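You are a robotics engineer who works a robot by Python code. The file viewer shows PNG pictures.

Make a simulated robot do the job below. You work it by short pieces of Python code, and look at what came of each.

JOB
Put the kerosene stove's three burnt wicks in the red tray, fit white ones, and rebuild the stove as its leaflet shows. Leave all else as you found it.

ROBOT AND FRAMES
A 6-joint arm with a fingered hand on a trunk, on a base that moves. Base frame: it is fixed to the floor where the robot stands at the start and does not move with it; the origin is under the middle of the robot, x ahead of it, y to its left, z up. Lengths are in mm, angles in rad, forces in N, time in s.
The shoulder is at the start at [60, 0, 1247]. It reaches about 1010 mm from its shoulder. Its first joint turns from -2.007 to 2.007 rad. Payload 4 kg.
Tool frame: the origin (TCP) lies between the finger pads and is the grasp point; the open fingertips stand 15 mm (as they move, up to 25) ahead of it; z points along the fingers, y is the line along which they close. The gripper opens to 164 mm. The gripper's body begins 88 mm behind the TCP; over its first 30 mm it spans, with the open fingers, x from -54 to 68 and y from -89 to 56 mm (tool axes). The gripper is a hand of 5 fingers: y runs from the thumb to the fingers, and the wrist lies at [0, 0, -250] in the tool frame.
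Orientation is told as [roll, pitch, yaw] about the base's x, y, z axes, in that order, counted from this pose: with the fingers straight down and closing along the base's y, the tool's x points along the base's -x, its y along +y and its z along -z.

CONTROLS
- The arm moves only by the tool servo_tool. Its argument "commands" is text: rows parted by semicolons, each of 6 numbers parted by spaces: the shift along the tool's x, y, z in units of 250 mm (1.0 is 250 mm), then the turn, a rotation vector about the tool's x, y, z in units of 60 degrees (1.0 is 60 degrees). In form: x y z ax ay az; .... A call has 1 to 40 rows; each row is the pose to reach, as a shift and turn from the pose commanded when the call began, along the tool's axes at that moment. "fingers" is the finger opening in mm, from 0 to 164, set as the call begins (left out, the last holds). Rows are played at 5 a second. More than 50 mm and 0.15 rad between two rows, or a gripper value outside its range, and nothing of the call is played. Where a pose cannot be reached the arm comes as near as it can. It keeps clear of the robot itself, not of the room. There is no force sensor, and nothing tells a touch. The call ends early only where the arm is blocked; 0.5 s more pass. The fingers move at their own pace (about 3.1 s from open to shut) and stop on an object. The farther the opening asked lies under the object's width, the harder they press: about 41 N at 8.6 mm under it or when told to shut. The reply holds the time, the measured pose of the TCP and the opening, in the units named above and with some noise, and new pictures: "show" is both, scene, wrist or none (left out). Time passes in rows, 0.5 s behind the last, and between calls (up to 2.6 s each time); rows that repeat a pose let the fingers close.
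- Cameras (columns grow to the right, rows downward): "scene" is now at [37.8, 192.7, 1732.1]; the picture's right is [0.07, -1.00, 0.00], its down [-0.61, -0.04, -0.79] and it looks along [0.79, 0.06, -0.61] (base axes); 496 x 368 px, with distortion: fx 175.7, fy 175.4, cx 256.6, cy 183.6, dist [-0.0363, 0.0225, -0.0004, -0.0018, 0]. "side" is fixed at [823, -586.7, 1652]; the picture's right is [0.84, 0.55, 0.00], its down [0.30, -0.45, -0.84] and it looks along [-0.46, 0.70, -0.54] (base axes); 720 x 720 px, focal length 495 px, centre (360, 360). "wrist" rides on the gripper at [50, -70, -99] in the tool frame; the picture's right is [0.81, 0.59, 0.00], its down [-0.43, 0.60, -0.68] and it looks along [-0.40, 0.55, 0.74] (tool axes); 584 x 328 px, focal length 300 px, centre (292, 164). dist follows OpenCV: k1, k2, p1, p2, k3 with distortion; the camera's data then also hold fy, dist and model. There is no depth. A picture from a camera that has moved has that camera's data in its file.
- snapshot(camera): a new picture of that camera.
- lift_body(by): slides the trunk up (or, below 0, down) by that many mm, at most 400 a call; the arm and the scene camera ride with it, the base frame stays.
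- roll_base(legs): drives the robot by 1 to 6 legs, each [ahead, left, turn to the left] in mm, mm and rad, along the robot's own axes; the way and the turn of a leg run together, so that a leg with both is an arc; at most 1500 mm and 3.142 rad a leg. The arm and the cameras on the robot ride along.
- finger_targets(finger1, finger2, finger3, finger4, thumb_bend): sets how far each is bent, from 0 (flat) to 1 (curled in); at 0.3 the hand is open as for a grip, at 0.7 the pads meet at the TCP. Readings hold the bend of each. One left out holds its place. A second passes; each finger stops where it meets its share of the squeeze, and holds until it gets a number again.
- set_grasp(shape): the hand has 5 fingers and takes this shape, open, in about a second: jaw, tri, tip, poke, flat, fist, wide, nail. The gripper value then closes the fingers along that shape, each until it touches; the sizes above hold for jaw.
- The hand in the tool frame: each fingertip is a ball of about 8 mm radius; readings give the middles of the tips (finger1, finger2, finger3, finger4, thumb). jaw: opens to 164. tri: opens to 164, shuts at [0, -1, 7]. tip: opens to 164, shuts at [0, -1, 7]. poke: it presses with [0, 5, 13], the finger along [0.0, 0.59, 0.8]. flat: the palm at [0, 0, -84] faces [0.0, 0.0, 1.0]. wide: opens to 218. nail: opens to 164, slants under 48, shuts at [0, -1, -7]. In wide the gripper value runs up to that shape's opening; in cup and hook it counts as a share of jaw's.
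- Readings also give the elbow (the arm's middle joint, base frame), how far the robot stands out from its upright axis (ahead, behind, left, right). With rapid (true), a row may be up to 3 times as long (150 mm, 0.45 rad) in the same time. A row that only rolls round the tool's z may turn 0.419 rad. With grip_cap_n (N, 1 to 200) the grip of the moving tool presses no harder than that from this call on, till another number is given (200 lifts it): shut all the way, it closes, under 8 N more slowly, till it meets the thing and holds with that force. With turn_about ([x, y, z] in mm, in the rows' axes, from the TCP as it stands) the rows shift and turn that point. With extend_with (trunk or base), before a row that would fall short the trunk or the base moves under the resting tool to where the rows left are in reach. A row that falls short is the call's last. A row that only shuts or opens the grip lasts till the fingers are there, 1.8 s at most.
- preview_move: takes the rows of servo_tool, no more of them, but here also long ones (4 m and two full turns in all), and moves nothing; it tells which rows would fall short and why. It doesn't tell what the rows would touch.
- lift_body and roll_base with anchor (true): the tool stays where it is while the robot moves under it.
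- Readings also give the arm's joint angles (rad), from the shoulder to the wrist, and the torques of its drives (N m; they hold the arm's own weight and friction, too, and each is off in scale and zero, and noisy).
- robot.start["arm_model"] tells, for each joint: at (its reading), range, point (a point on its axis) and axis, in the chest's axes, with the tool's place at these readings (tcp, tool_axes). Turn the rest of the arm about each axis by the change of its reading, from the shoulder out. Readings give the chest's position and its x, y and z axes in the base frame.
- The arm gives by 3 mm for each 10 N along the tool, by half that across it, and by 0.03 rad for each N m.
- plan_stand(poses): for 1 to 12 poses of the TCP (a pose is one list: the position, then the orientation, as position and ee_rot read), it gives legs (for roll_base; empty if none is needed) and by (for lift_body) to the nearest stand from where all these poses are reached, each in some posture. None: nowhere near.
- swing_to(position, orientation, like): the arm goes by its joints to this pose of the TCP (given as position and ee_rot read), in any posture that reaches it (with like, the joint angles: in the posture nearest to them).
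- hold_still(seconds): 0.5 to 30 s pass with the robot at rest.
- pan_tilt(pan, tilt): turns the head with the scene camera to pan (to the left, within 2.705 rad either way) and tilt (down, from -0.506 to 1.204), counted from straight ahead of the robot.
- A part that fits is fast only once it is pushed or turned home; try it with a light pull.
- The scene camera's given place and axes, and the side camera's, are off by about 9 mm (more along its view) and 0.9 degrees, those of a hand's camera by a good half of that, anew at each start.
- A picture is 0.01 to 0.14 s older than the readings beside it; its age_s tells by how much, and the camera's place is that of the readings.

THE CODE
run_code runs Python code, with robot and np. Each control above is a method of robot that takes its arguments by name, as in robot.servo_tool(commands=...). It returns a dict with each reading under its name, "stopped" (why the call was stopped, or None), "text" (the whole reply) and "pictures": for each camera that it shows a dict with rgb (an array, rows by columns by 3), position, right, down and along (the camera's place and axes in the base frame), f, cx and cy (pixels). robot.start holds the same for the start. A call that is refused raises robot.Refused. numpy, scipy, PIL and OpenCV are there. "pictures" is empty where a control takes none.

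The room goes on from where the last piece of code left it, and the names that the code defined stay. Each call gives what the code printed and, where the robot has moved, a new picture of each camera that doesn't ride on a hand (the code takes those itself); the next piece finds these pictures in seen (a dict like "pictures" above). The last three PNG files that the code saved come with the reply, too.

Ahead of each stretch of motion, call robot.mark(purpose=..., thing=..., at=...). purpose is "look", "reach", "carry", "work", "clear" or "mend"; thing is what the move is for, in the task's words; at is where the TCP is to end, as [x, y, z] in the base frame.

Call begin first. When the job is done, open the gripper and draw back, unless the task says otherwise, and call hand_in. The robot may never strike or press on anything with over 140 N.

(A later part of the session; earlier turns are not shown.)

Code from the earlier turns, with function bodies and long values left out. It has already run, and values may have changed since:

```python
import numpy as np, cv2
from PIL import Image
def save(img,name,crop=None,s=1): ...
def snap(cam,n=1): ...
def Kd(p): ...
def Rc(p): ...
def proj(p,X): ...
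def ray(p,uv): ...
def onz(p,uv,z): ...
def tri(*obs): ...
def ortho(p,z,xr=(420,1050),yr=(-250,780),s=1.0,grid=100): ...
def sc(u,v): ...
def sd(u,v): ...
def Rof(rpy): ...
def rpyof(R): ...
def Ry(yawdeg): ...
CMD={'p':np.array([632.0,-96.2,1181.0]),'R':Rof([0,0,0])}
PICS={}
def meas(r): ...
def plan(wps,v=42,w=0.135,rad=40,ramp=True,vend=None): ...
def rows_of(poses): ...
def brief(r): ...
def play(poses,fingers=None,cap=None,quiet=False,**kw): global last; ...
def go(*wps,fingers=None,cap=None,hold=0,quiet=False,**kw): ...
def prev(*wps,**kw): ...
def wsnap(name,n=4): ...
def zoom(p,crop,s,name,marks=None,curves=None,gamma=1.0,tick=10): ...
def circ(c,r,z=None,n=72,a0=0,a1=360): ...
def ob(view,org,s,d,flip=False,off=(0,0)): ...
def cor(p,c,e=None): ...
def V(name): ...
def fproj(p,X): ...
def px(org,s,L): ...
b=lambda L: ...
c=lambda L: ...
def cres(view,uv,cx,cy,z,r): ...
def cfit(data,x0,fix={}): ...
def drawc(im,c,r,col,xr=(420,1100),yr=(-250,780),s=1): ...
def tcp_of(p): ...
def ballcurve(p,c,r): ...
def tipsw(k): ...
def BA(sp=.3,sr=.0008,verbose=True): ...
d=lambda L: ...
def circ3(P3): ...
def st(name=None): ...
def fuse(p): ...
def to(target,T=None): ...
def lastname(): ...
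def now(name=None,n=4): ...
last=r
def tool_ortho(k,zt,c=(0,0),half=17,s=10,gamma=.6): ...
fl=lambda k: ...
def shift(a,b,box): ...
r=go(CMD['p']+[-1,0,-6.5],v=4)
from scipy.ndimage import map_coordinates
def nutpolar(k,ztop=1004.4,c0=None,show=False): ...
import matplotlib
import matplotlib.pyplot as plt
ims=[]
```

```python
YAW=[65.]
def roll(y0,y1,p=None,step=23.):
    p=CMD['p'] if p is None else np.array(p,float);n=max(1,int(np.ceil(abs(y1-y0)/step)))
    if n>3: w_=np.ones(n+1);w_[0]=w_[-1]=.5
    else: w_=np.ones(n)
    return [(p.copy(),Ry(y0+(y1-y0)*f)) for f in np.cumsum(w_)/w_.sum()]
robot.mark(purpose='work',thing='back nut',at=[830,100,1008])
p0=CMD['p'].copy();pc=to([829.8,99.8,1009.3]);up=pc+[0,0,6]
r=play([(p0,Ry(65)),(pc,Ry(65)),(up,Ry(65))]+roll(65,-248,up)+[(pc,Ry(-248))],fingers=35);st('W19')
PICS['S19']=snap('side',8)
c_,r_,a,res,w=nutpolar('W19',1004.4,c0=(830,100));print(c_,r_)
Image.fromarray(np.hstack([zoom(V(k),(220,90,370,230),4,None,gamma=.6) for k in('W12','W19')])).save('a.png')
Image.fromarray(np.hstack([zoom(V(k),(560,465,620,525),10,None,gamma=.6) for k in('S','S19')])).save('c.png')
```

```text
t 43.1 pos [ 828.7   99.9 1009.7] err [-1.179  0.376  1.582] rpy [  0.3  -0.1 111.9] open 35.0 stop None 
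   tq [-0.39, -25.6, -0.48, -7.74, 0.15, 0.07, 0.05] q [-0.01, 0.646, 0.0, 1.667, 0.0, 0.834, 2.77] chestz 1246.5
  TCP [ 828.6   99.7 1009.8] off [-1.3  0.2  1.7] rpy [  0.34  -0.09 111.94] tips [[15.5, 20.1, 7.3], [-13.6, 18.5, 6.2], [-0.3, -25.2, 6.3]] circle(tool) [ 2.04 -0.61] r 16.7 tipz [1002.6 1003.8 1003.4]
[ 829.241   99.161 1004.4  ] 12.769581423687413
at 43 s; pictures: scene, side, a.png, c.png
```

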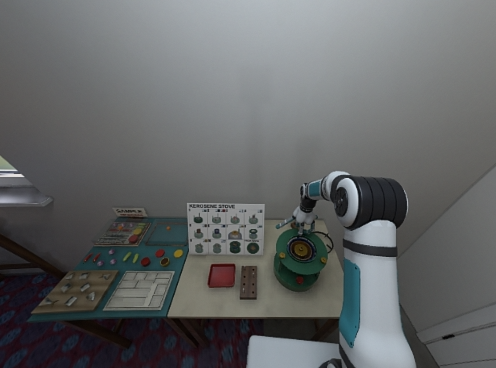

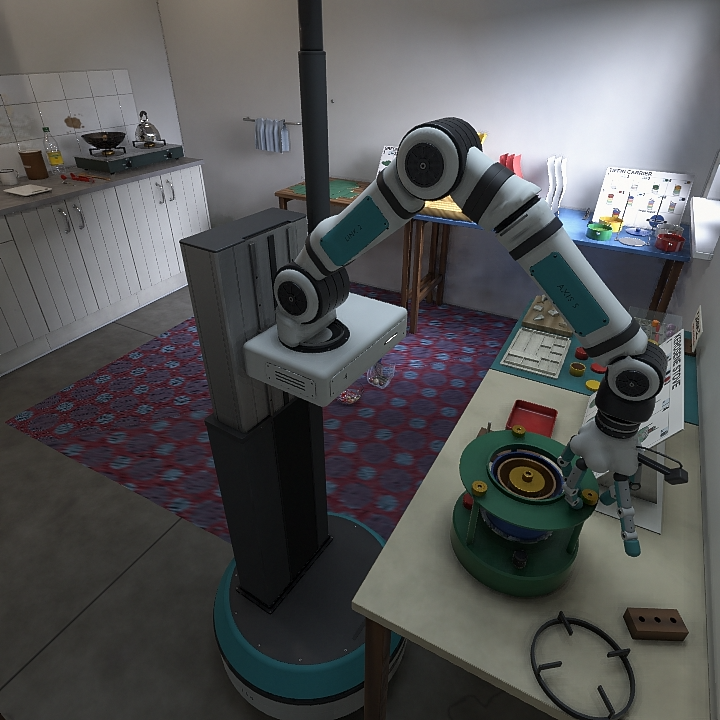

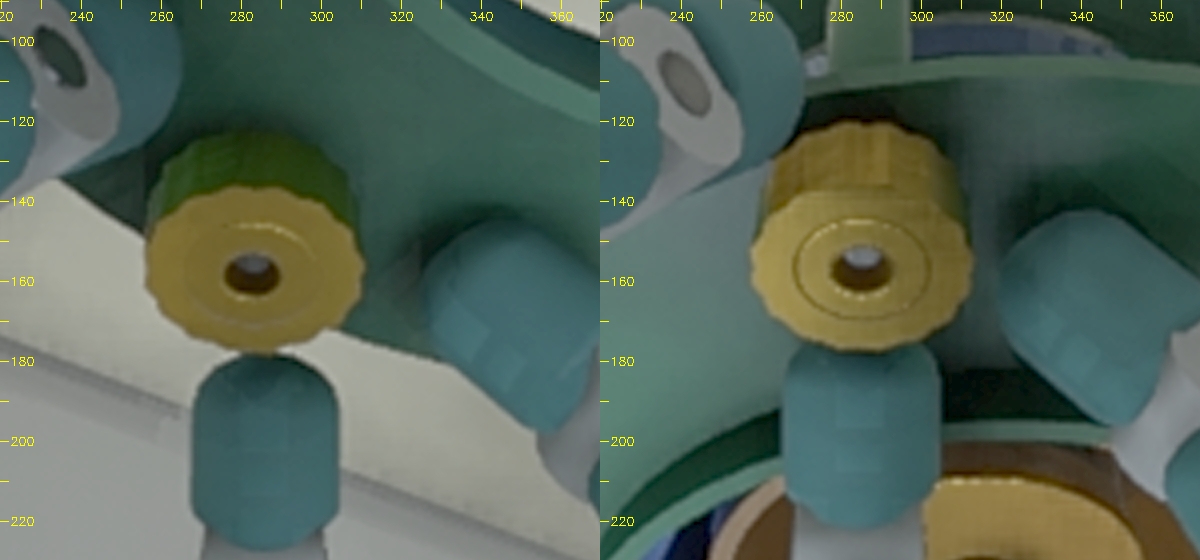

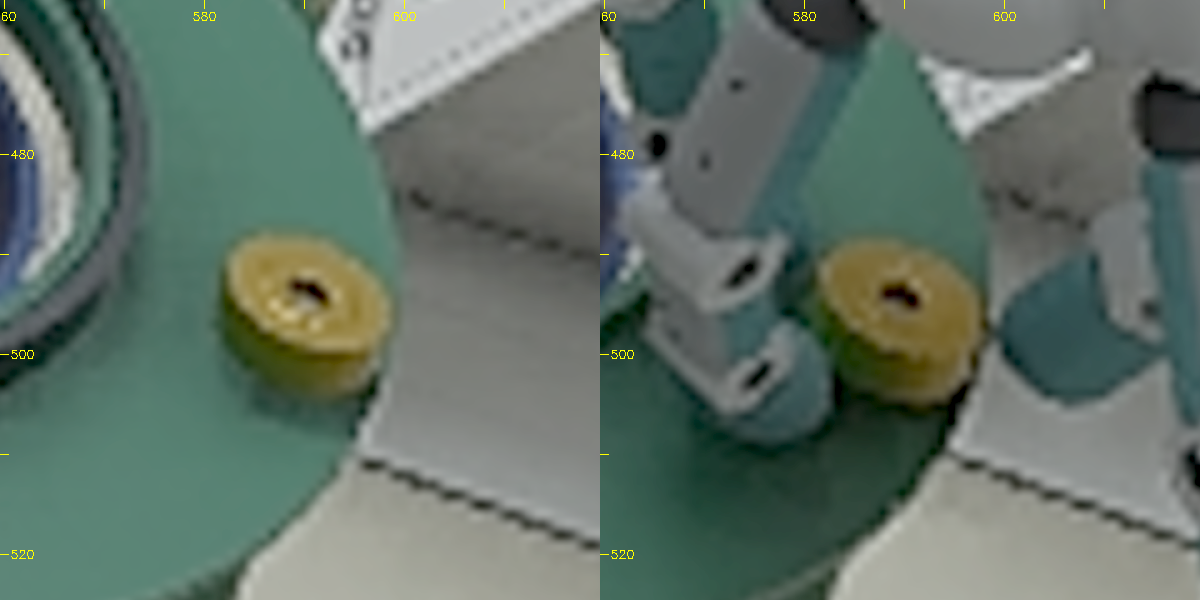

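```python
r=play([(to([829.2,99.2,1007.6]),CMD['R'])],quiet=True)
def grip3(b=.72):
    global last
    r=robot.finger_targets(finger1=0,finger4=0,finger2=b,finger3=b,thumb_bend=b);last=r;print('grip',r['bend'],r['opening'],np.array(r['fingertips'])[[1,2,4]].tolist());return r
grip3();st('W20')
pc=CMD['p']+[0,0,1.0]
r=play([(pc,Ry(-248))]+roll(-248,68,pc,step=21));st('W21');print(r['bend'])
PICS['S21']=snap('side',8)
Image.fromarray(np.hstack([zoom(V(k),(220,90,370,230),4,None,gamma=.6) for k in('W20','W21')])).save('a.png')
print('nutR',shift('S19','S21',(468,476,492,500)),'tank',shift('S19','S21',(448,540,500,595)))
```

```text
grip [0.0, 0.63, 0.63, 0.0, 0.7] 106.7 [[13.2, 18.3, 7.6], [-10.5, 17.4, 7.6], [0.8, -14.3, 9.1]]
  TCP [ 833.3  101.2 1011.1] off [2.8 2.1 5.2] rpy [ -0.12   0.14 111.61] tips [[13.2, 18.3, 7.6], [-10.5, 17.4, 7.6], [0.8, -14.3, 9.1]] circle(tool) [1.88 3.95] r 10.28 tipz [1003.5 1003.4 1002. ]
t 49.2 pos [ 830.4  102.1 1010.9] err [-0.052  3.067  4.025] rpy [ 0.3 -0.4 67.7] open 102.6 stop None 
   tq [2.78, -21.49, -0.41, -3.79, -1.5, 0.73, -0.08] q [-0.007, 0.644, 0.0, 1.662, 0.014, 0.838, -2.752] chestz 1247.3
  TCP [ 830.4  101.8 1011.5] off [-0.   2.8  4.6] rpy [ 0.41 -0.41 67.59] tips [[4.7, 31.0, 9.3], [-12.8, 22.7, 8.7], [-0.8, -4.6, 4.4]] circle(tool) [ 2.46 13.12] r 10.02 tipz [1002.4 1003.1 1007.1]
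[0.0, 0.59, 0.61, 0.06, 0.73]
nutR (array([-6.91, -1.43]), 0.953) tank (array([-7.01, -2.81]), 0.995)
at 50 s; pictures: scene, side, a.png
```

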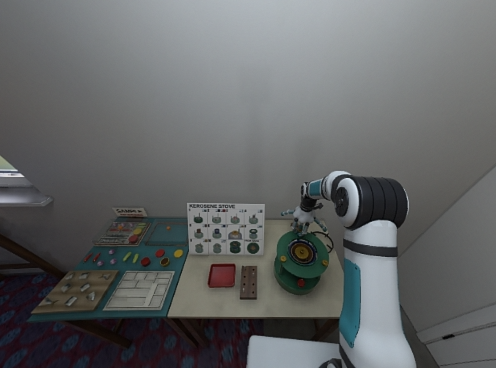

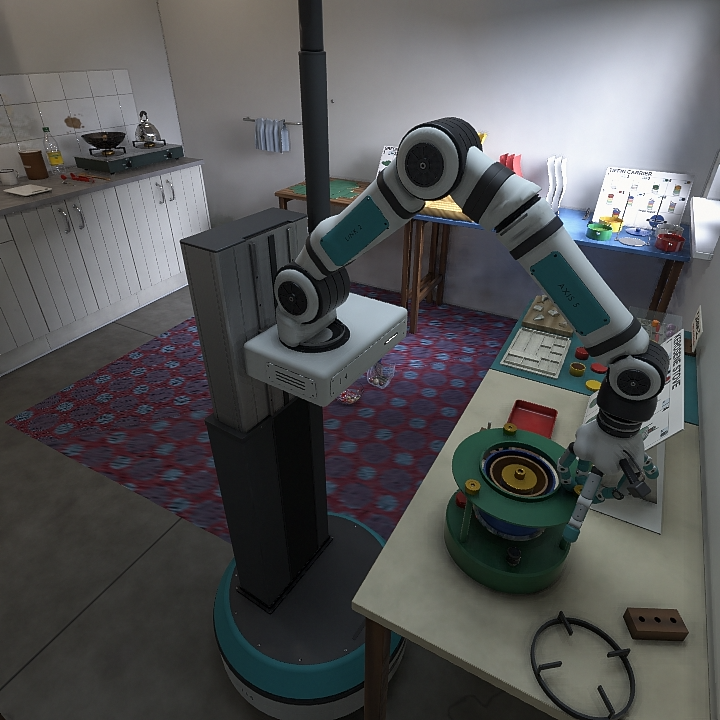

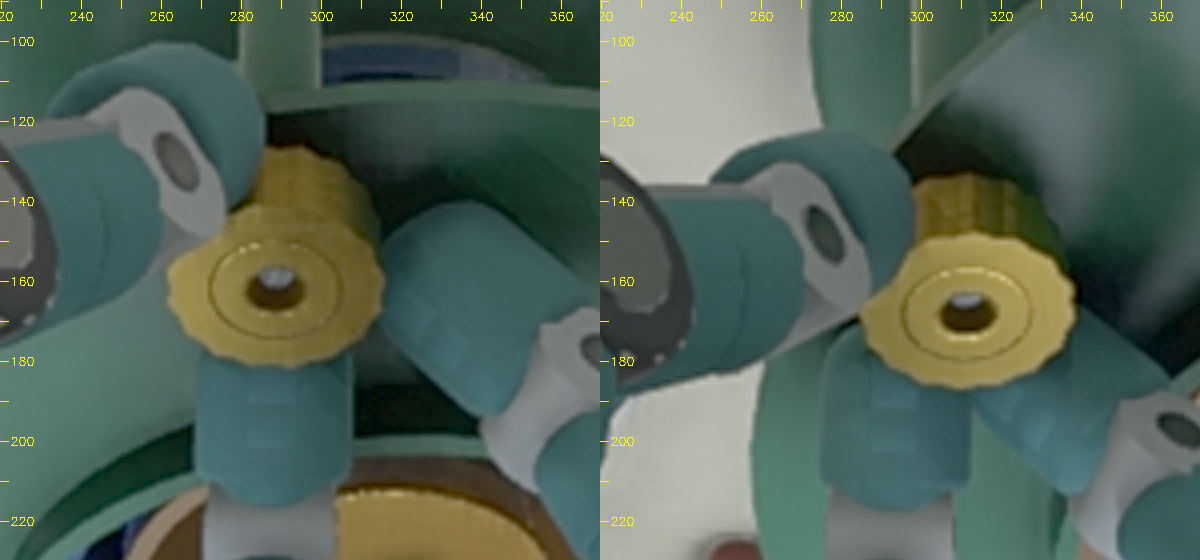

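```python
r=go(CMD['p']+[1,2,6.5],v=3);st('W22');print(r['bend'])
PICS['S22']=snap('side',8)
Image.fromarray(np.hstack([zoom(V(k),(220,90,370,230),4,None,gamma=.6) for k in('W21','W22')])).save('a.png')
print('nutR',shift('S21','S22',(461,474,485,498)),'tank',shift('S21','S22',(441,537,493,592)))
zoom(V('W22'),(0,0,584,328),2,'b.png',gamma=.7)
```

```text
t 51.1 pos [ 830.6  102.7 1012.9] err [-0.852  1.667 -0.475] rpy [ 0.2 -0.2 67.7] open 102.6 stop None 
   tq [0.94, -31.51, -0.53, -9.18, -0.58, 0.57, 0.01] q [-0.012, 0.637, 0.0, 1.669, 0.007, 0.836, -2.745] chestz 1245.5
  TCP [ 830.6  102.7 1013.1] off [-0.8  1.7 -0.2] rpy [ 0.21 -0.23 67.7 ] tips [[5.7, 30.5, 9.7], [-8.5, 25.8, 10.1], [-0.1, -3.6, 4.3]] circle(tool) [ 3.51 13.33] r 9.31 tipz [1003.5 1003.2 1008.8]
[0.0, 0.59, 0.6, 0.06, 0.72]
nutR (array([ 0.  , -0.04]), 0.99) tank (array([0.03, 0.02]), 1.0)
at 51 s; pictures: scene, side, a.png, b.png
```

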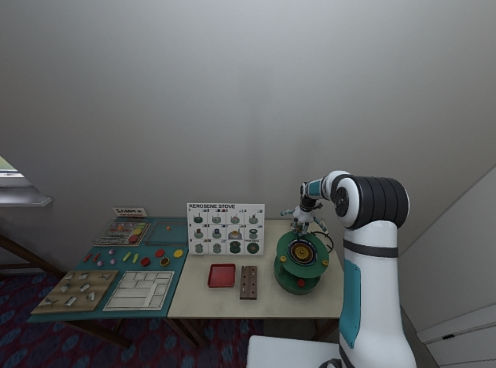

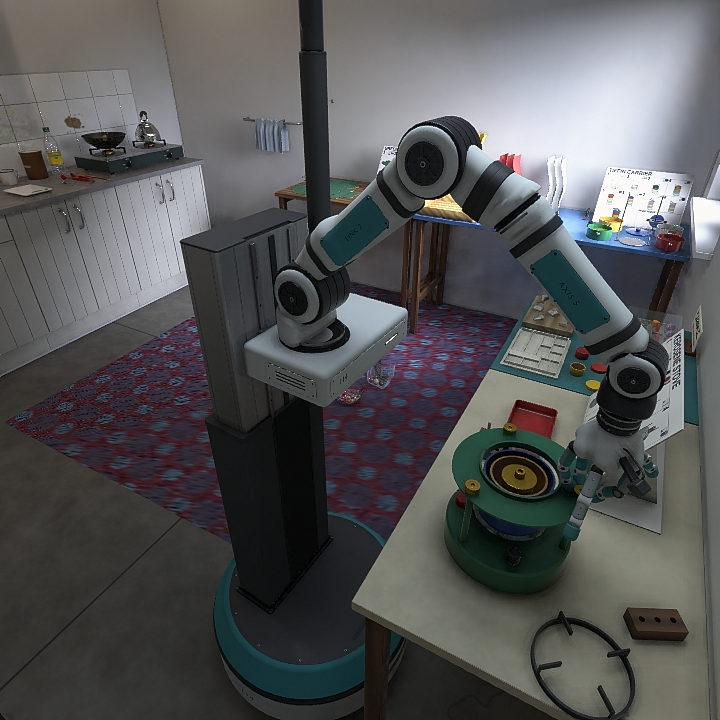

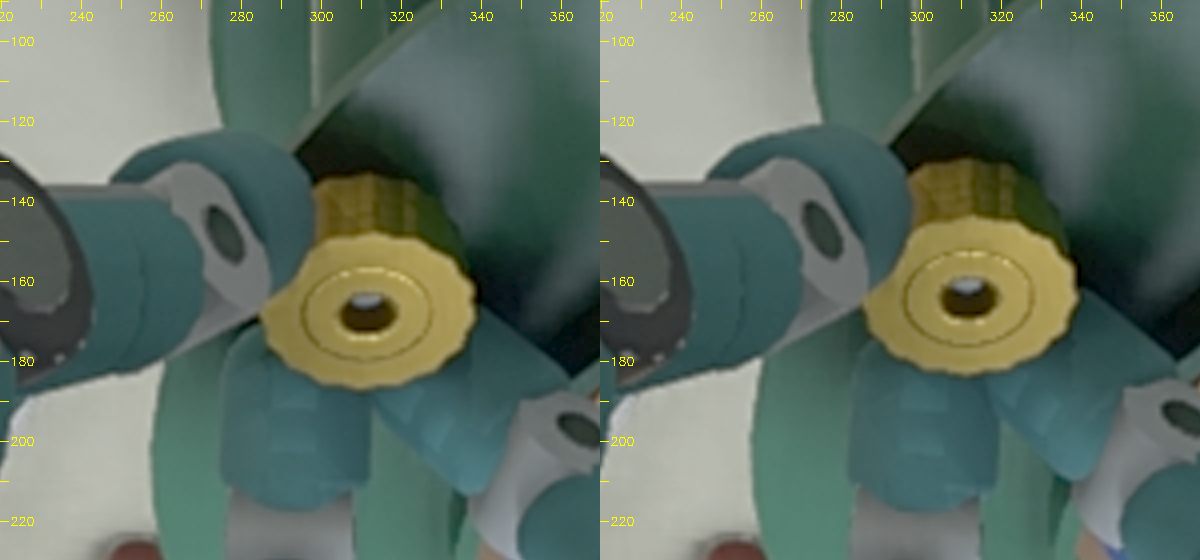

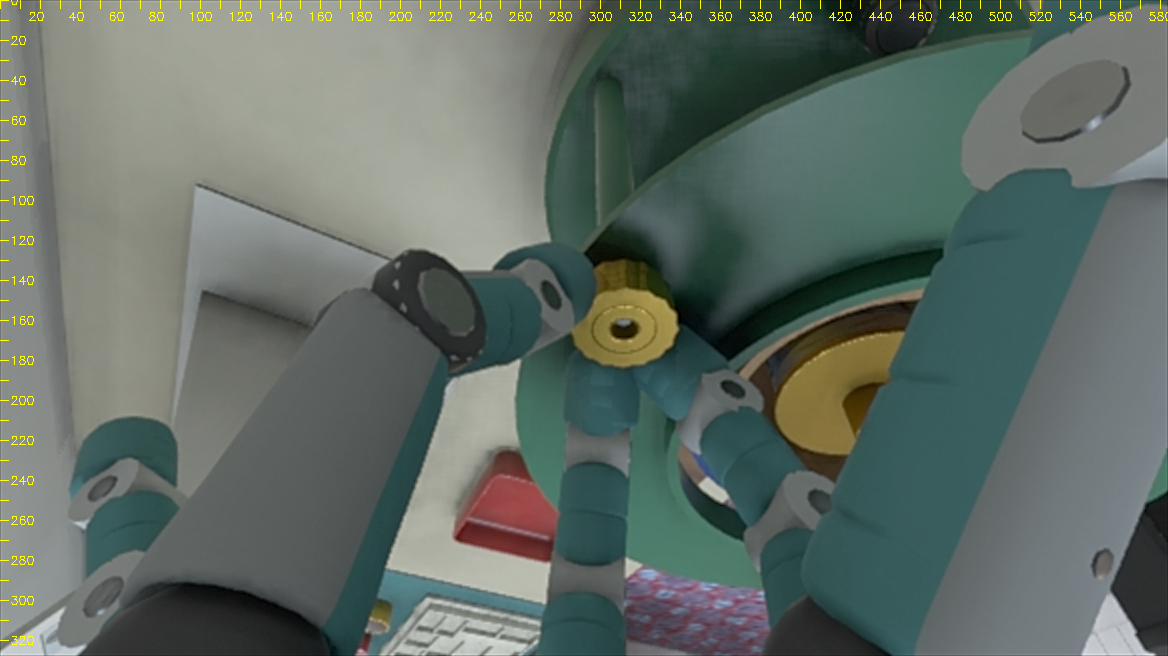

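```python
c_,r_,a,res,w=nutpolar('W22',1005.4,c0=(817,104));print(c_,r_)
robot.mark(purpose='mend',thing='back nut',at=[c_[0],c_[1],1025])
p0=CMD['p'].copy();R_=CMD['R'].copy();pu=to([c_[0],c_[1],1028])
r=play([(p0,R_),(p0+[0,0,4],R_),(p0+[-4,1,10],R_),(pu,R_)],fingers=54,quiet=True)
r=robot.set_grasp(shape='jaw');last=r;brief(r)
r=play(roll(68,-250,pu),fingers=36);st('W23');print(r['fingertips'],r['bend'])
PICS['S23']=snap('side',8)
c_,r_,a,res,w=nutpolar('W23',1005.4,c0=c_[:2]);print(c_,r_)
zoom(V('W23'),(200,60,380,230),6,'a.png',gamma=.6,curves=[circ(c_,12.6)])
zoom(V('S23'),(435,400,640,610),5,'c.png',gamma=.6)
```

```text
[ 816.364  100.719 1005.4  ] 12.8080022961735
t 54.5 pos [ 815.   100.7 1028.4] err [-2.214  1.652  0.17 ] rpy [ 0.2 -0.1 68. ] open 158.5 stop None 
   tq [0.14, -29.39, -0.75, -11.11, 0.09, -0.14, 0.02] q [-0.009, 0.579, 0.0, 1.723, 0.003, 0.841, -2.752] chestz 1246.7
t 57.9 pos [ 814.5   99.7 1029. ] err [-2.714  0.652  0.77 ] rpy [ -0.1  -0.1 109.7] open 37.2 stop None 
   tq [0.29, -28.68, -0.3, -10.97, -0.03, -0.16, 0.0] q [-0.007, 0.579, 0.0, 1.723, 0.002, 0.84, 2.803] chestz 1246.7
  TCP [ 814.8   99.4 1029.3] off [-2.4  0.4  1.1] rpy [  0.03  -0.12 109.69] tips [[15.3, 21.6, 6.2], [-15.1, 19.5, 5.9], [-0.1, -26.4, 6.1]] circle(tool) [ 1.55 -0.46] r 17.99 tipz [1023.1 1023.5 1023.2]
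[[24.8, -8.3, 6.5], [15.3, 21.6, 6.2], [-15.1, 19.5, 5.9], [-25.1, -7.8, 7.3], [-0.1, -26.4, 6.1]] [0.61, 0.61, 0.62, 0.61, 0.61]
[ 815.179  101.407 1005.4  ] 12.816784707069587
at 58 s; pictures: scene, side, a.png, c.png
```

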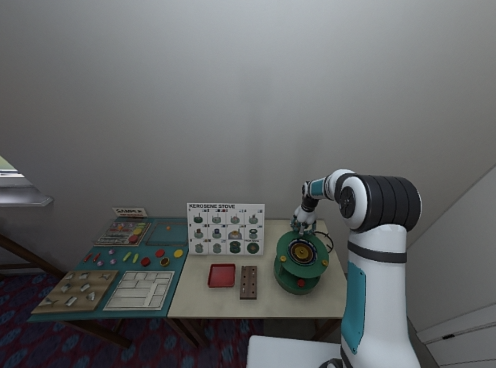

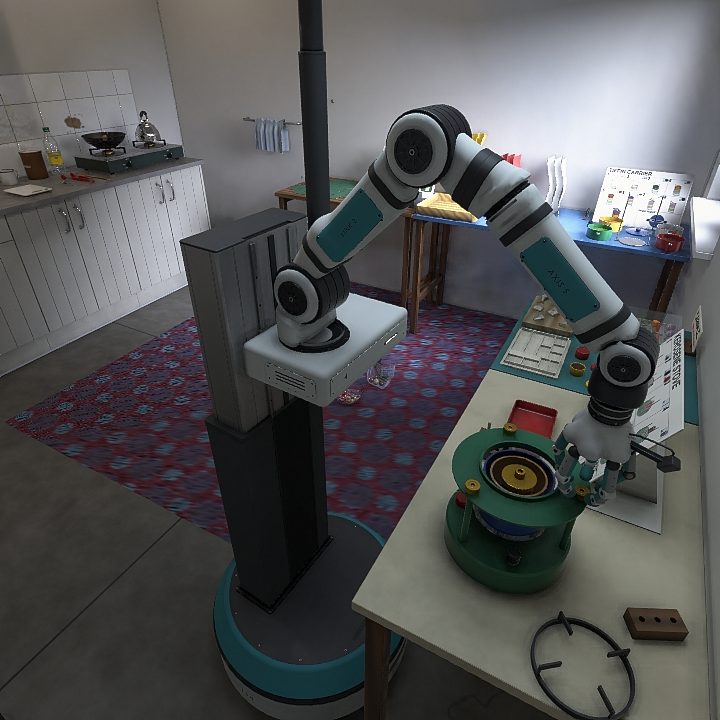

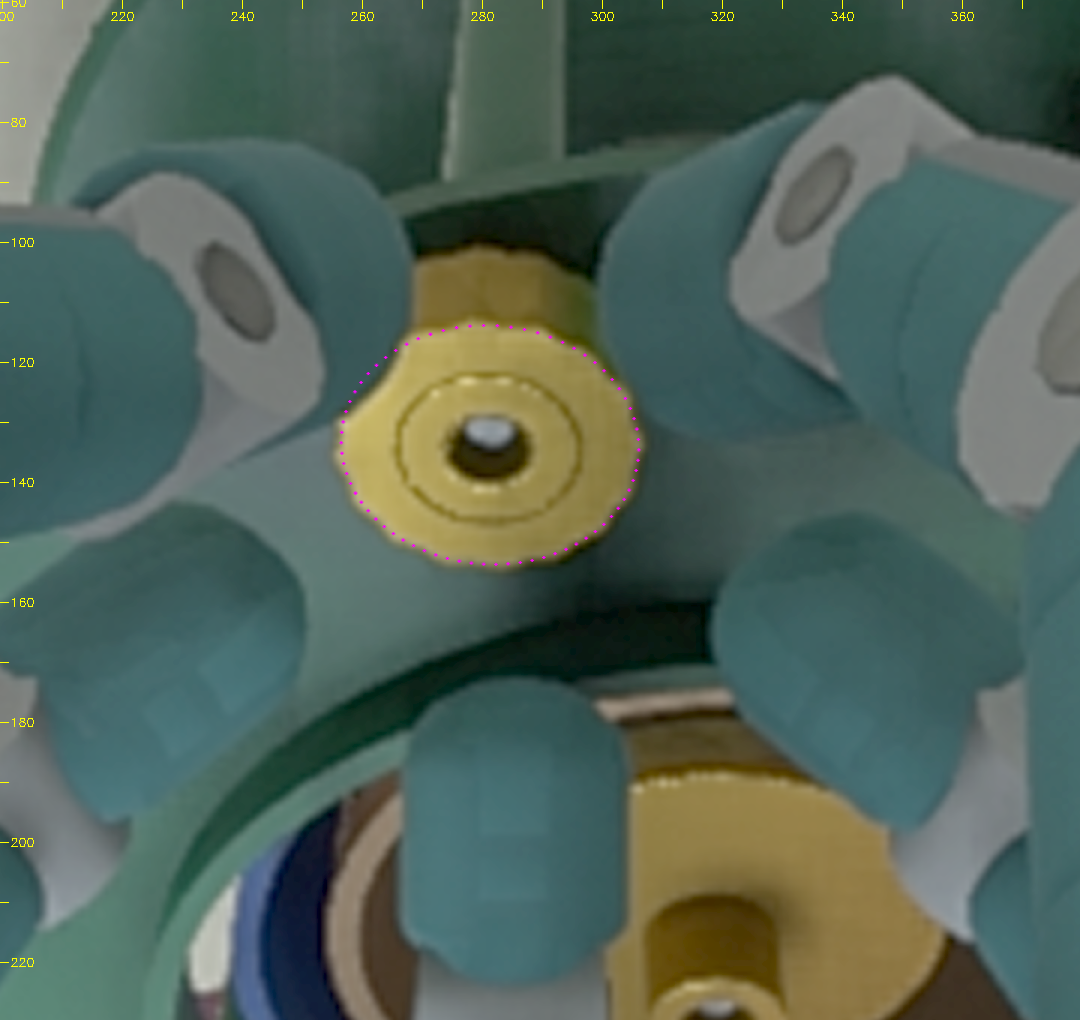

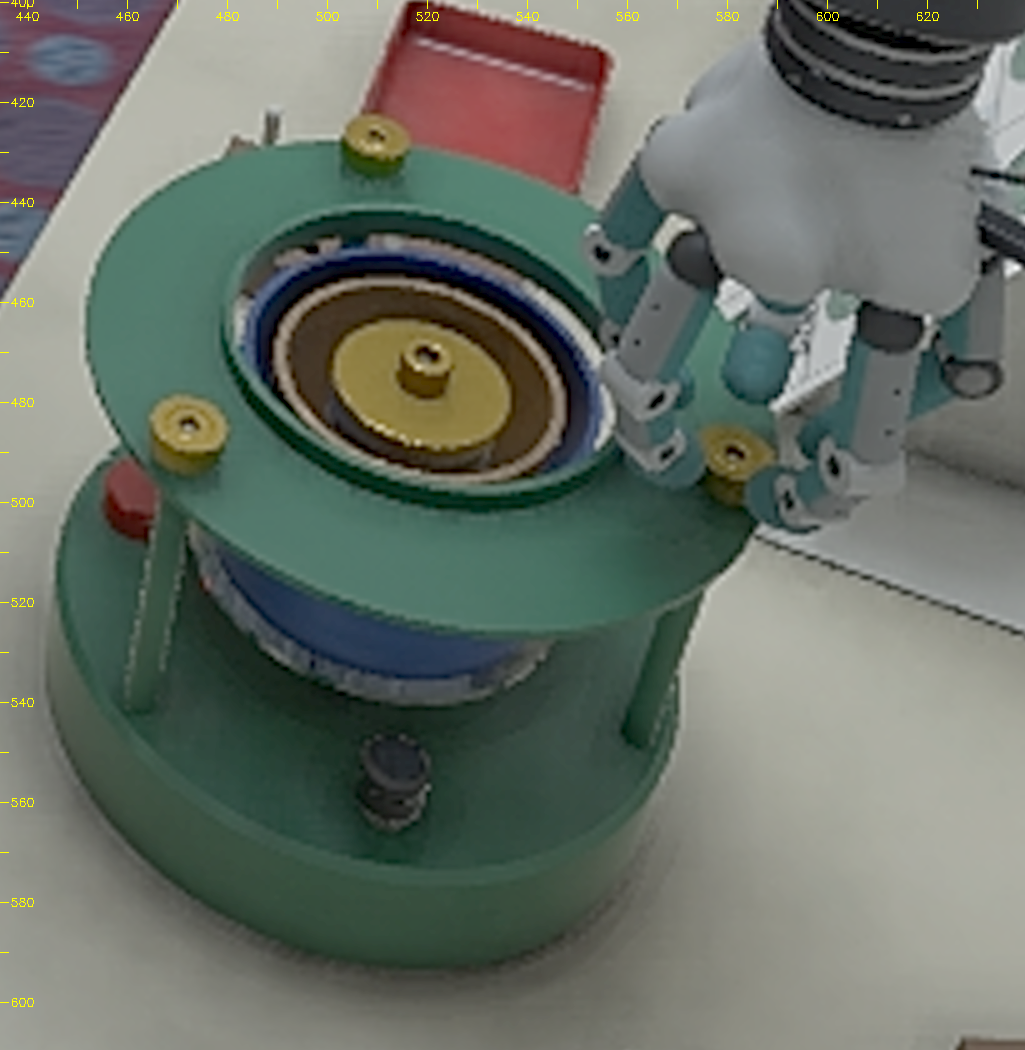

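```python
def nutview(k,c,half=7,s=22):
    p=V(k);d=(np.array(c)-p['position']);el=np.degrees(np.arctan2(-d[2],np.hypot(*d[:2])));e1=np.r_[d[:2]/np.hypot(*d[:2]),0];e2=np.cross([0,0,1],e1)
    g=np.arange(-half,half,1/s);X,Y=np.meshgrid(g,g);Pn=np.array(c)+X.reshape(-1,1)*e2+Y.reshape(-1,1)*e1
    uv=fproj(p,Pn).reshape(len(g),len(g),2).astype(np.float32);im=cv2.remap(p['rgb'],uv[...,0],uv[...,1],cv2.INTER_CUBIC)
    b=im[...,2].astype(float)[:,len(g)//2-12:len(g)//2+12].mean(1);rd=im[...,0].astype(float)[:,len(g)//2-12:len(g)//2+12].mean(1)
    i0=np.argmax(b*(abs(g)<3.6));i1=i0+np.argmin(np.gradient(b)[i0:i0+3*s]);i2=i1+np.argmax(np.gradient(rd)[i1:i1+6*s]);
    gap=g[i2]-g[i1];print(k,'el %.1f stud edge %.2f far wall %.2f gap %.2f depth %.2f'%(el,g[i1],g[i2],gap,(gap-.35)*np.tan(np.radians(el))))
    return (255*(im/255.)**.6).astype(np.uint8)
ims=[]
for k,c0,z in(('W11',(830.5,101),1004.4),('W12',(830.5,101),1004.4),('W19',(829,99),1004.4),('W23',(815,101),1005)):
    cc=nutpolar(k,z,c0=c0)[0];ims.append(nutview(k,cc))
Image.fromarray(np.hstack(ims)).save('a.png')
for k,c0,z in(('W13',(830.5,101),1004.4),('W14',(830.5,101),1004.4),('W15',(830.5,101),1004.4),('W16',(829,99),1004.4),('W18',(829,99),1004.4),('W20',(829,99),1004.4),('W21',(816,101),1005),('W22',(816,101),1005)):
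    cc=nutpolar(k,z,c0=c0)[0];nutview(k,cc)
```

```text
W11 el 58.4 stud edge 0.82 far wall 3.64 gap 2.82 depth 4.01
W12 el 48.6 stud edge -0.09 far wall 3.36 gap 3.45 depth 3.53
W19 el 48.4 stud edge -0.86 far wall 3.55 gap 4.41 depth 4.58
Traceback (most recent call last):
  File "code37", line 12, in <module>
    cc=nutpolar(k,z,c0=c0)[0];ims.append(nutview(k,cc))
       ~~~~~~~~^^^^^^^^^^^
  File "code31", line 19, in nutpolar
    c_[:2]+=x[1:]
numpy._core._exceptions._UFuncOutputCastingError: Cannot cast ufunc 'add' output from dtype('float64') to dtype('int64') with casting rule 'same_kind'
at 58 s; pictures: none, as the robot has not moved
```

```python
ims=[]
for k,c0,z in(('W11',(830.5,101),1004.4),('W12',(830.5,101),1004.4),('W19',(829.,99),1004.4),('W23',(815.,101),1005.)):
    cc=nutpolar(k,z,c0=c0)[0];ims.append(nutview(k,cc))
Image.fromarray(np.hstack(ims)).save('a.png')
for k,c0,z in(('W13',(830.5,101),1004.4),('W14',(830.5,101),1004.4),('W15',(830.5,101),1004.4),('W16',(829,99),1004.4),('W18',(829,99),1004.4),('W20',(829,99),1004.4),('W21',(816,101),1005.),('W22',(816,101),1005.)):
    cc=nutpolar(k,z,c0=c0)[0];nutview(k,cc)
```

```text
W11 el 58.4 stud edge 0.82 far wall 3.64 gap 2.82 depth 4.01
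W12 el 48.6 stud edge -0.09 far wall 3.36 gap 3.45 depth 3.53
W19 el 48.4 stud edge -0.86 far wall 3.55 gap 4.41 depth 4.58
W23 el 52.9 stud edge -0.55 far wall 3.41 gap 3.95 depth 4.77
W13 el 47.6 stud edge -0.55 far wall 3.32 gap 3.86 depth 3.85
W14 el 47.9 stud edge -0.55 far wall 3.23 gap 3.77 depth 3.78
W15 el 47.1 stud edge -2.95 far wall 3.00 gap 5.95 depth 6.03
W16 el 48.1 stud edge -0.18 far wall 3.73 gap 3.91 depth 3.96
W18 el 48.2 stud edge -0.77 far wall 3.73 gap 4.50 depth 4.64
W20 el 48.0 stud edge -0.77 far wall 3.14 gap 3.91 depth 3.95
W21 el 46.0 stud edge -1.59 far wall 3.23 gap 4.82 depth 4.63
W22 el 47.0 stud edge -1.68 far wall 3.05 gap 4.73 depth 4.69
at 58 s; pictures: a.png
```

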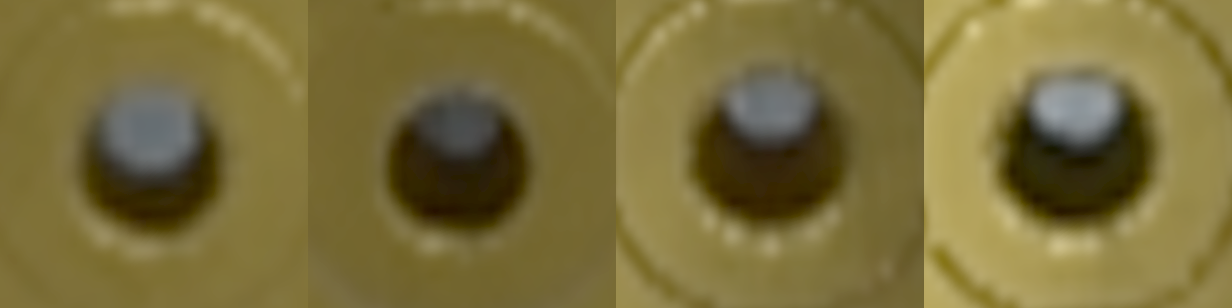

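```python
robot.mark(purpose='work',thing='back nut',at=[815,101,1009])
r=go(to([815.2,101.4,1009.0]),v=12,fingers=31);st('W24')
c_,r_,a,res,w=nutpolar('W24',1005.4,c0=(815.,101));print(c_,r_)
pc=to([c_[0],c_[1],1009.0])
r=play([(pc,Ry(-250))]*3,fingers=10,cap=20);st('W25');print(r['fingertips'],r['bend'])
Image.fromarray(np.hstack([zoom(V(k),(220,90,370,230),4,None,gamma=.6) for k in('W24','W25')])).save('a.png')
```

```text
t 59.0 pos [ 815.1  101.6 1007.9] err [-2.506  0.569 -0.007] rpy [  0.   -0.1 109.9] open 32.4 stop None 
   tq [0.54, -28.37, -0.59, -10.23, 0.17, 0.1, -0.02] q [-0.01, 0.613, 0.0, 1.726, 0.002, 0.801, 2.805] chestz 1246.7
  TCP [ 815.   101.4 1008.4] off [-2.6  0.3  0.5] rpy [  0.07  -0.08 109.86] tips [[10.8, 13.9, 3.6], [-10.0, 12.9, 3.0], [0.3, -19.0, 4.4]] circle(tool) [ 1.1  -1.13] r 9.89 tipz [1004.8 1005.4 1004. ]
[ 816.525  101.266 1005.4  ] 12.735817554175643
t 59.8 pos [ 814.8  100.2 1008.2] err [-4.325 -0.72  -0.324] rpy [  0.1  -0.1 109.9] open 31.5 stop None 
   tq [0.19, -30.62, -0.33, -12.6, 0.0, -0.69, 0.01] q [-0.01, 0.616, 0.0, 1.723, 0.003, 0.803, 2.803] chestz 1246.7
  TCP [ 814.7  100.6 1008.8] off [-4.4 -0.3  0.2] rpy [  0.1   -0.14 109.87] tips [[9.8, 14.0, 2.7], [-8.3, 13.8, 3.3], [-0.2, -17.9, 4.1]] circle(tool) [ 0.91 -0.73] r 9.2 tipz [1006.1 1005.5 1004.6]
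[[16.8, -5.0, 3.4], [9.8, 14.0, 2.7], [-8.3, 13.8, 3.3], [-15.9, -4.7, 4.9], [-0.2, -17.9, 4.1]] [0.67, 0.67, 0.68, 0.67, 0.63]
at 60 s; pictures: scene, side, a.png
```

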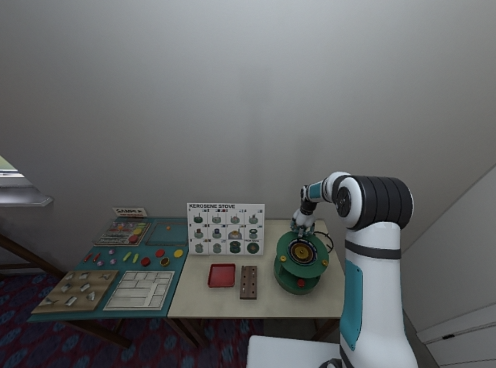

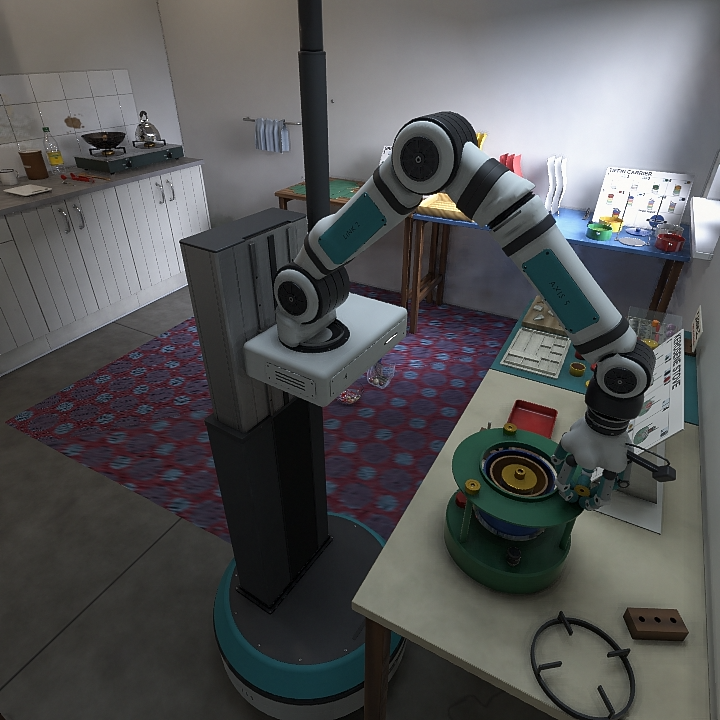

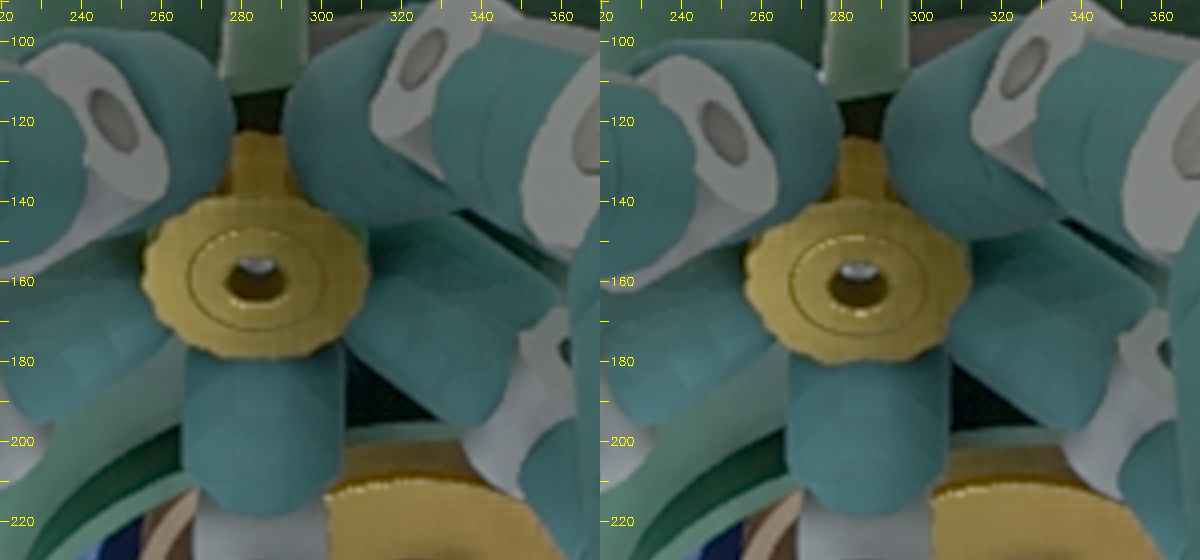

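```python
PICS['S25']=snap('side',6)
pc=CMD['p']+[-1.7,0,0.5]
r=play([(pc,Ry(-250))]+roll(-250,72,pc,step=21)+[(pc+[0,0,3.5],Ry(72))]);st('W26');print(r['fingertips'],r['bend'])
PICS['S26']=snap('side',6)
print('nutR',shift('S25','S26',(461,474,485,498)),'tank',shift('S25','S26',(441,537,493,592)))
Image.fromarray(np.hstack([zoom(V(k),(220,90,370,230),4,None,gamma=.6) for k in('W25','W26')])).save('a.png')
cc=nutpolar('W26',1006.,c0=(815.,101))[0];print(cc);nutview('W26',cc);
```

```text
t 64.0 pos [ 815.7  100.4 1010. ] err [-1.725 -0.52  -2.524] rpy [ 0.3  0.1 72.1] open 32.5 stop None 
   tq [1.53, -34.45, -0.39, -13.62, -0.75, 0.2, 0.03] q [-0.01, 0.611, 0.0, 1.724, 0.002, 0.806, -2.822] chestz 1246.2
  TCP [ 815.5  101.  1009.3] off [-2.   0.1 -3.2] rpy [ 0.28  0.05 72.2 ] tips [[9.8, 14.0, 2.7], [-10.3, 13.7, 3.3], [-0.2, -17.9, 4.1]] circle(tool) [-0.04 -0.43] r 9.47 tipz [1006.7 1006.1 1005.1]
[[16.8, -5.0, 3.4], [9.8, 14.0, 2.7], [-10.3, 13.7, 3.3], [-16.7, -4.8, 3.7], [-0.2, -17.9, 4.1]] [0.67, 0.67, 0.68, 0.67, 0.63]
nutR (array([-0.04, -0.01]), 0.997) tank (array([ 0.03, -0.01]), 0.999)
[ 815.993  100.572 1006.   ]
W26 el 47.9 stud edge 4.45 far wall 5.82 gap 1.36 depth 1.12
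at 64 s; pictures: scene, side, a.png
```

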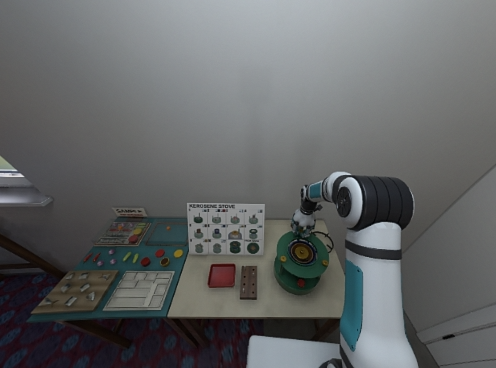

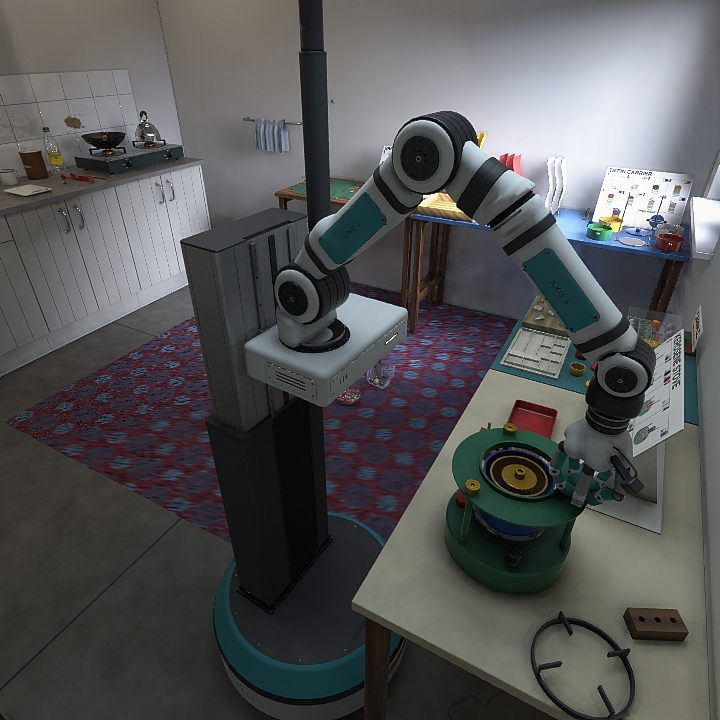

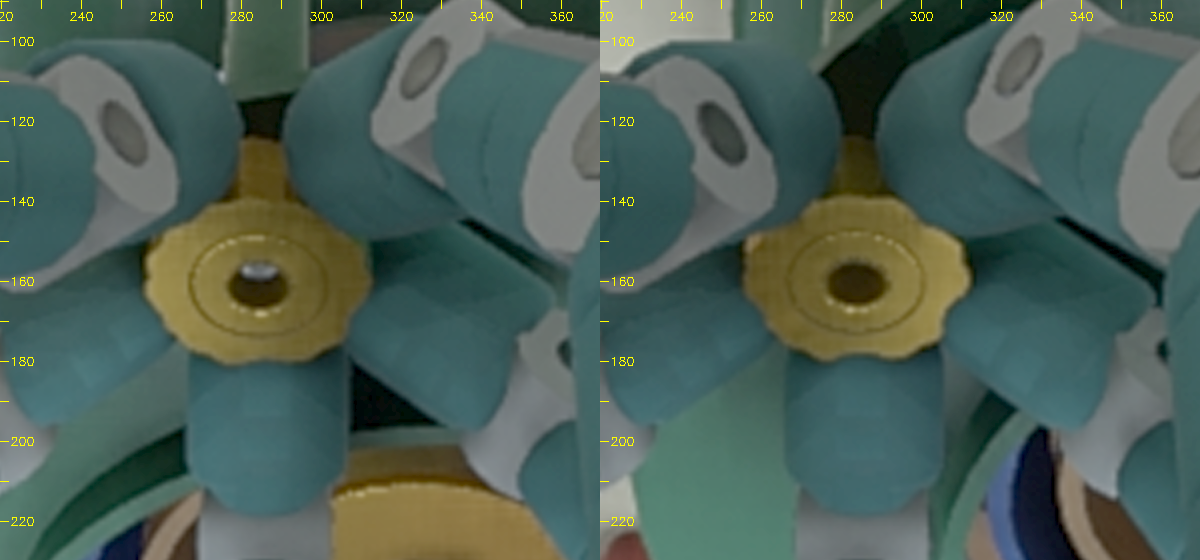

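```python
FREE=np.array([-2.2,.3,.6])
def helix(y0,y1,p0,p1,step=21.):
    n=max(1,int(np.ceil(abs(y1-y0)/step)));w_=np.ones(n+1);w_[0]=w_[-1]=.5
    return [(p0+(p1-p0)*f,Ry(y0+(y1-y0)*f)) for f in np.cumsum(w_)/w_.sum()]
def windback(y0,y1,pc,op=38,lift=8):
    p0=pc.copy();up=pc+[0,0,lift]
    return play([(p0,Ry(y0)),(p0,Ry(y0)),(up,Ry(y0))]+roll(y0,y1,up)+[(pc+[0,0,2],Ry(y1)),(pc,Ry(y1))],fingers=op)
pc=np.array([815.8,100.8,1010.5])-FREE
r=windback(72,-252,pc);st('W27')
cc=nutpolar('W27',1007.,c0=(815.,101));print(cc[:2])
PICS['S27']=snap('side',8)
zoom(V('W27'),(220,90,370,230),5,'a.png',gamma=.6)
Image.fromarray(np.hstack([zoom(V(k),(555,465,615,525),10,None,gamma=.6) for k in('S23','S27')])).save('c.png')
```

```text
t 68.5 pos [ 817.2  101.7 1010.9] err [-0.8  1.2  1. ] rpy [  0.5  -0.1 107.8] open 37.8 stop None 
   tq [-0.29, -28.83, -0.43, -9.83, 0.13, 0.03, 0.0] q [-0.012, 0.618, 0.0, 1.712, -0.002, 0.817, 2.843] chestz 1246.8
  TCP [ 817.2  101.6 1010.7] off [-0.8  1.1  0.8] rpy [  0.47  -0.05 107.86] tips [[15.5, 22.5, 7.0], [-15.4, 21.2, 5.2], [0.0, -26.5, 6.4]] circle(tool) [0.96 0.15] r 18.66 tipz [1003.8 1005.6 1004. ]
(array([ 816.338,  101.402, 1007.   ]), np.float64(12.691236426903323))
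at 69 s; pictures: scene, side, a.png, c.png
```

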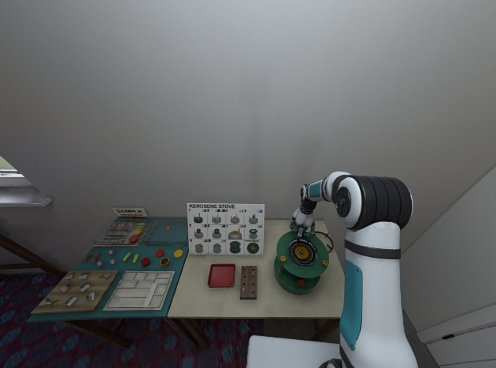

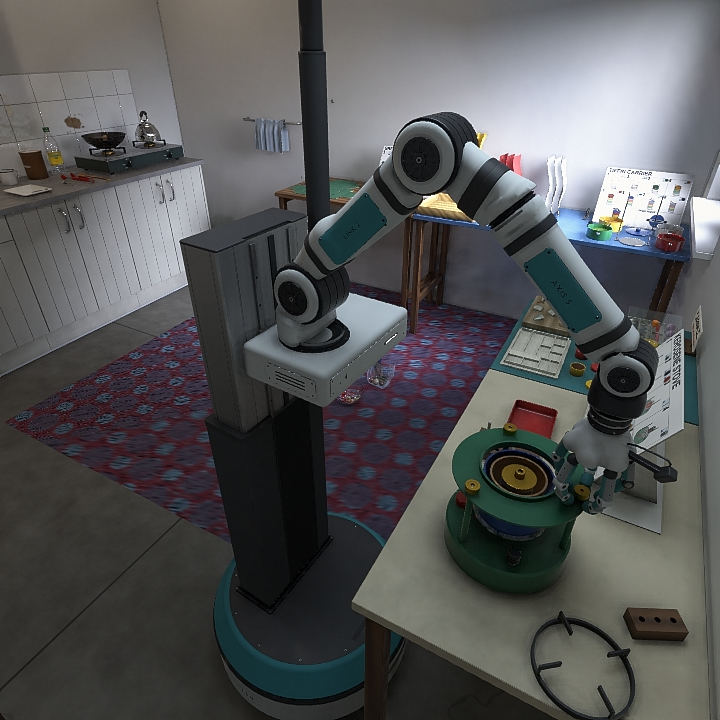

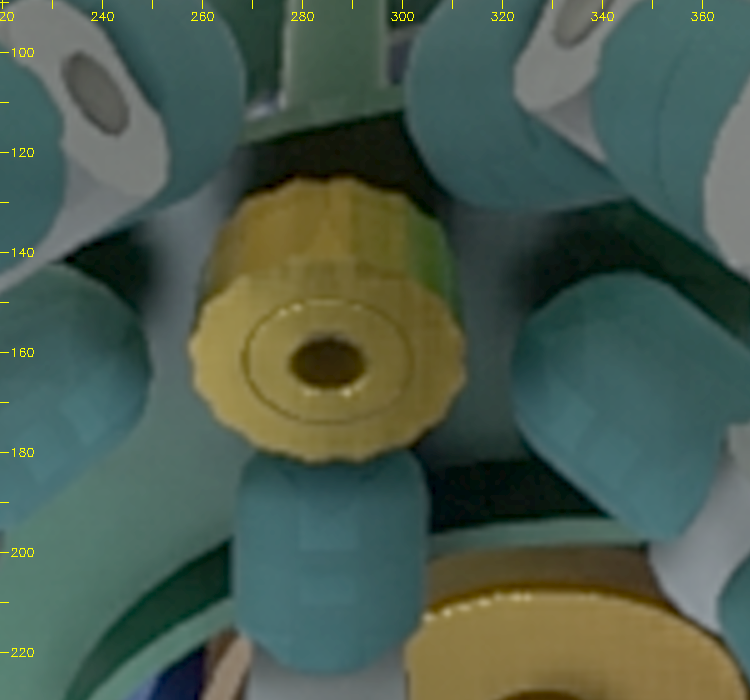

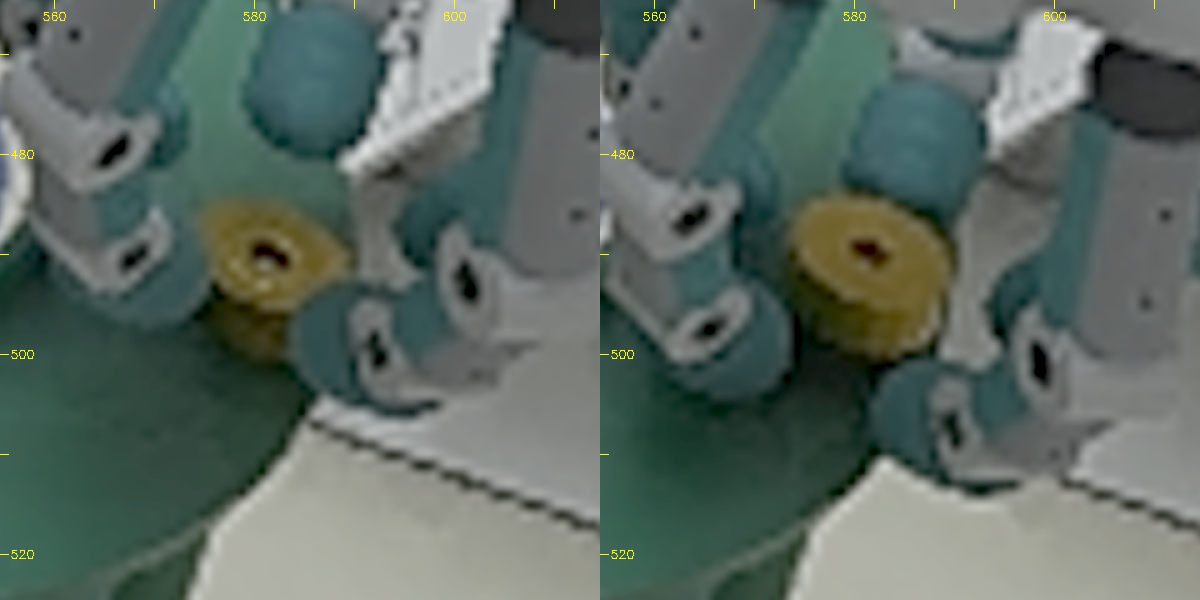

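```python
pc=to([816.3,101.4,1010.5])
def turn(y0,y1,pc,dz,cap=20,wait=3):
    try: return play([(pc,Ry(y0))]*wait+helix(y0,y1,pc,pc+[0,0,dz]),fingers=10,cap=cap)
    except robot.Refused as e:
        print('refused',e);ym=(y0+y1)/2
        return play([(pc,Ry(y0))]*wait+roll(y0,ym,pc,21)+[(pc+[0,0,dz],Ry(ym))]+roll(ym,y1,pc+[0,0,dz],21),fingers=10,cap=cap)
r=turn(-252,74,pc,4.0);st('W28')
PICS['S28']=snap('side',6)
print('nutR',shift('S25','S28',(461,474,485,498)),'tank',shift('S25','S28',(441,537,493,592)))
Image.fromarray(np.hstack([zoom(V(k),(220,90,370,230),4,None,gamma=.6) for k in('W26','W28')])).save('a.png')
```

```text
t 73.6 pos [ 815.2  100.3 1009.5] err [-1.934  0.034 -4.242] rpy [ 0.2  0.2 74.5] open 24.6 stop None 
   tq [0.11, -34.7, -0.71, -11.37, -0.1, 0.96, -0.02] q [-0.01, 0.609, 0.0, 1.726, -0.002, 0.808, -2.857] chestz 1246.7
  TCP [ 815.6  100.3 1009.8] off [-1.5  0.  -4. ] rpy [ 0.27  0.19 74.48] tips [[10.0, 14.5, 5.4], [-10.3, 13.8, 5.4], [0.2, -17.1, 5.7]] circle(tool) [0.33 0.18] r 9.28 tipz [1004.5 1004.4 1004. ]
nutR (array([-0.27, -0.09]), 0.973) tank (array([-0.14,  0.02]), 0.999)
at 74 s; pictures: scene, side, a.png
```

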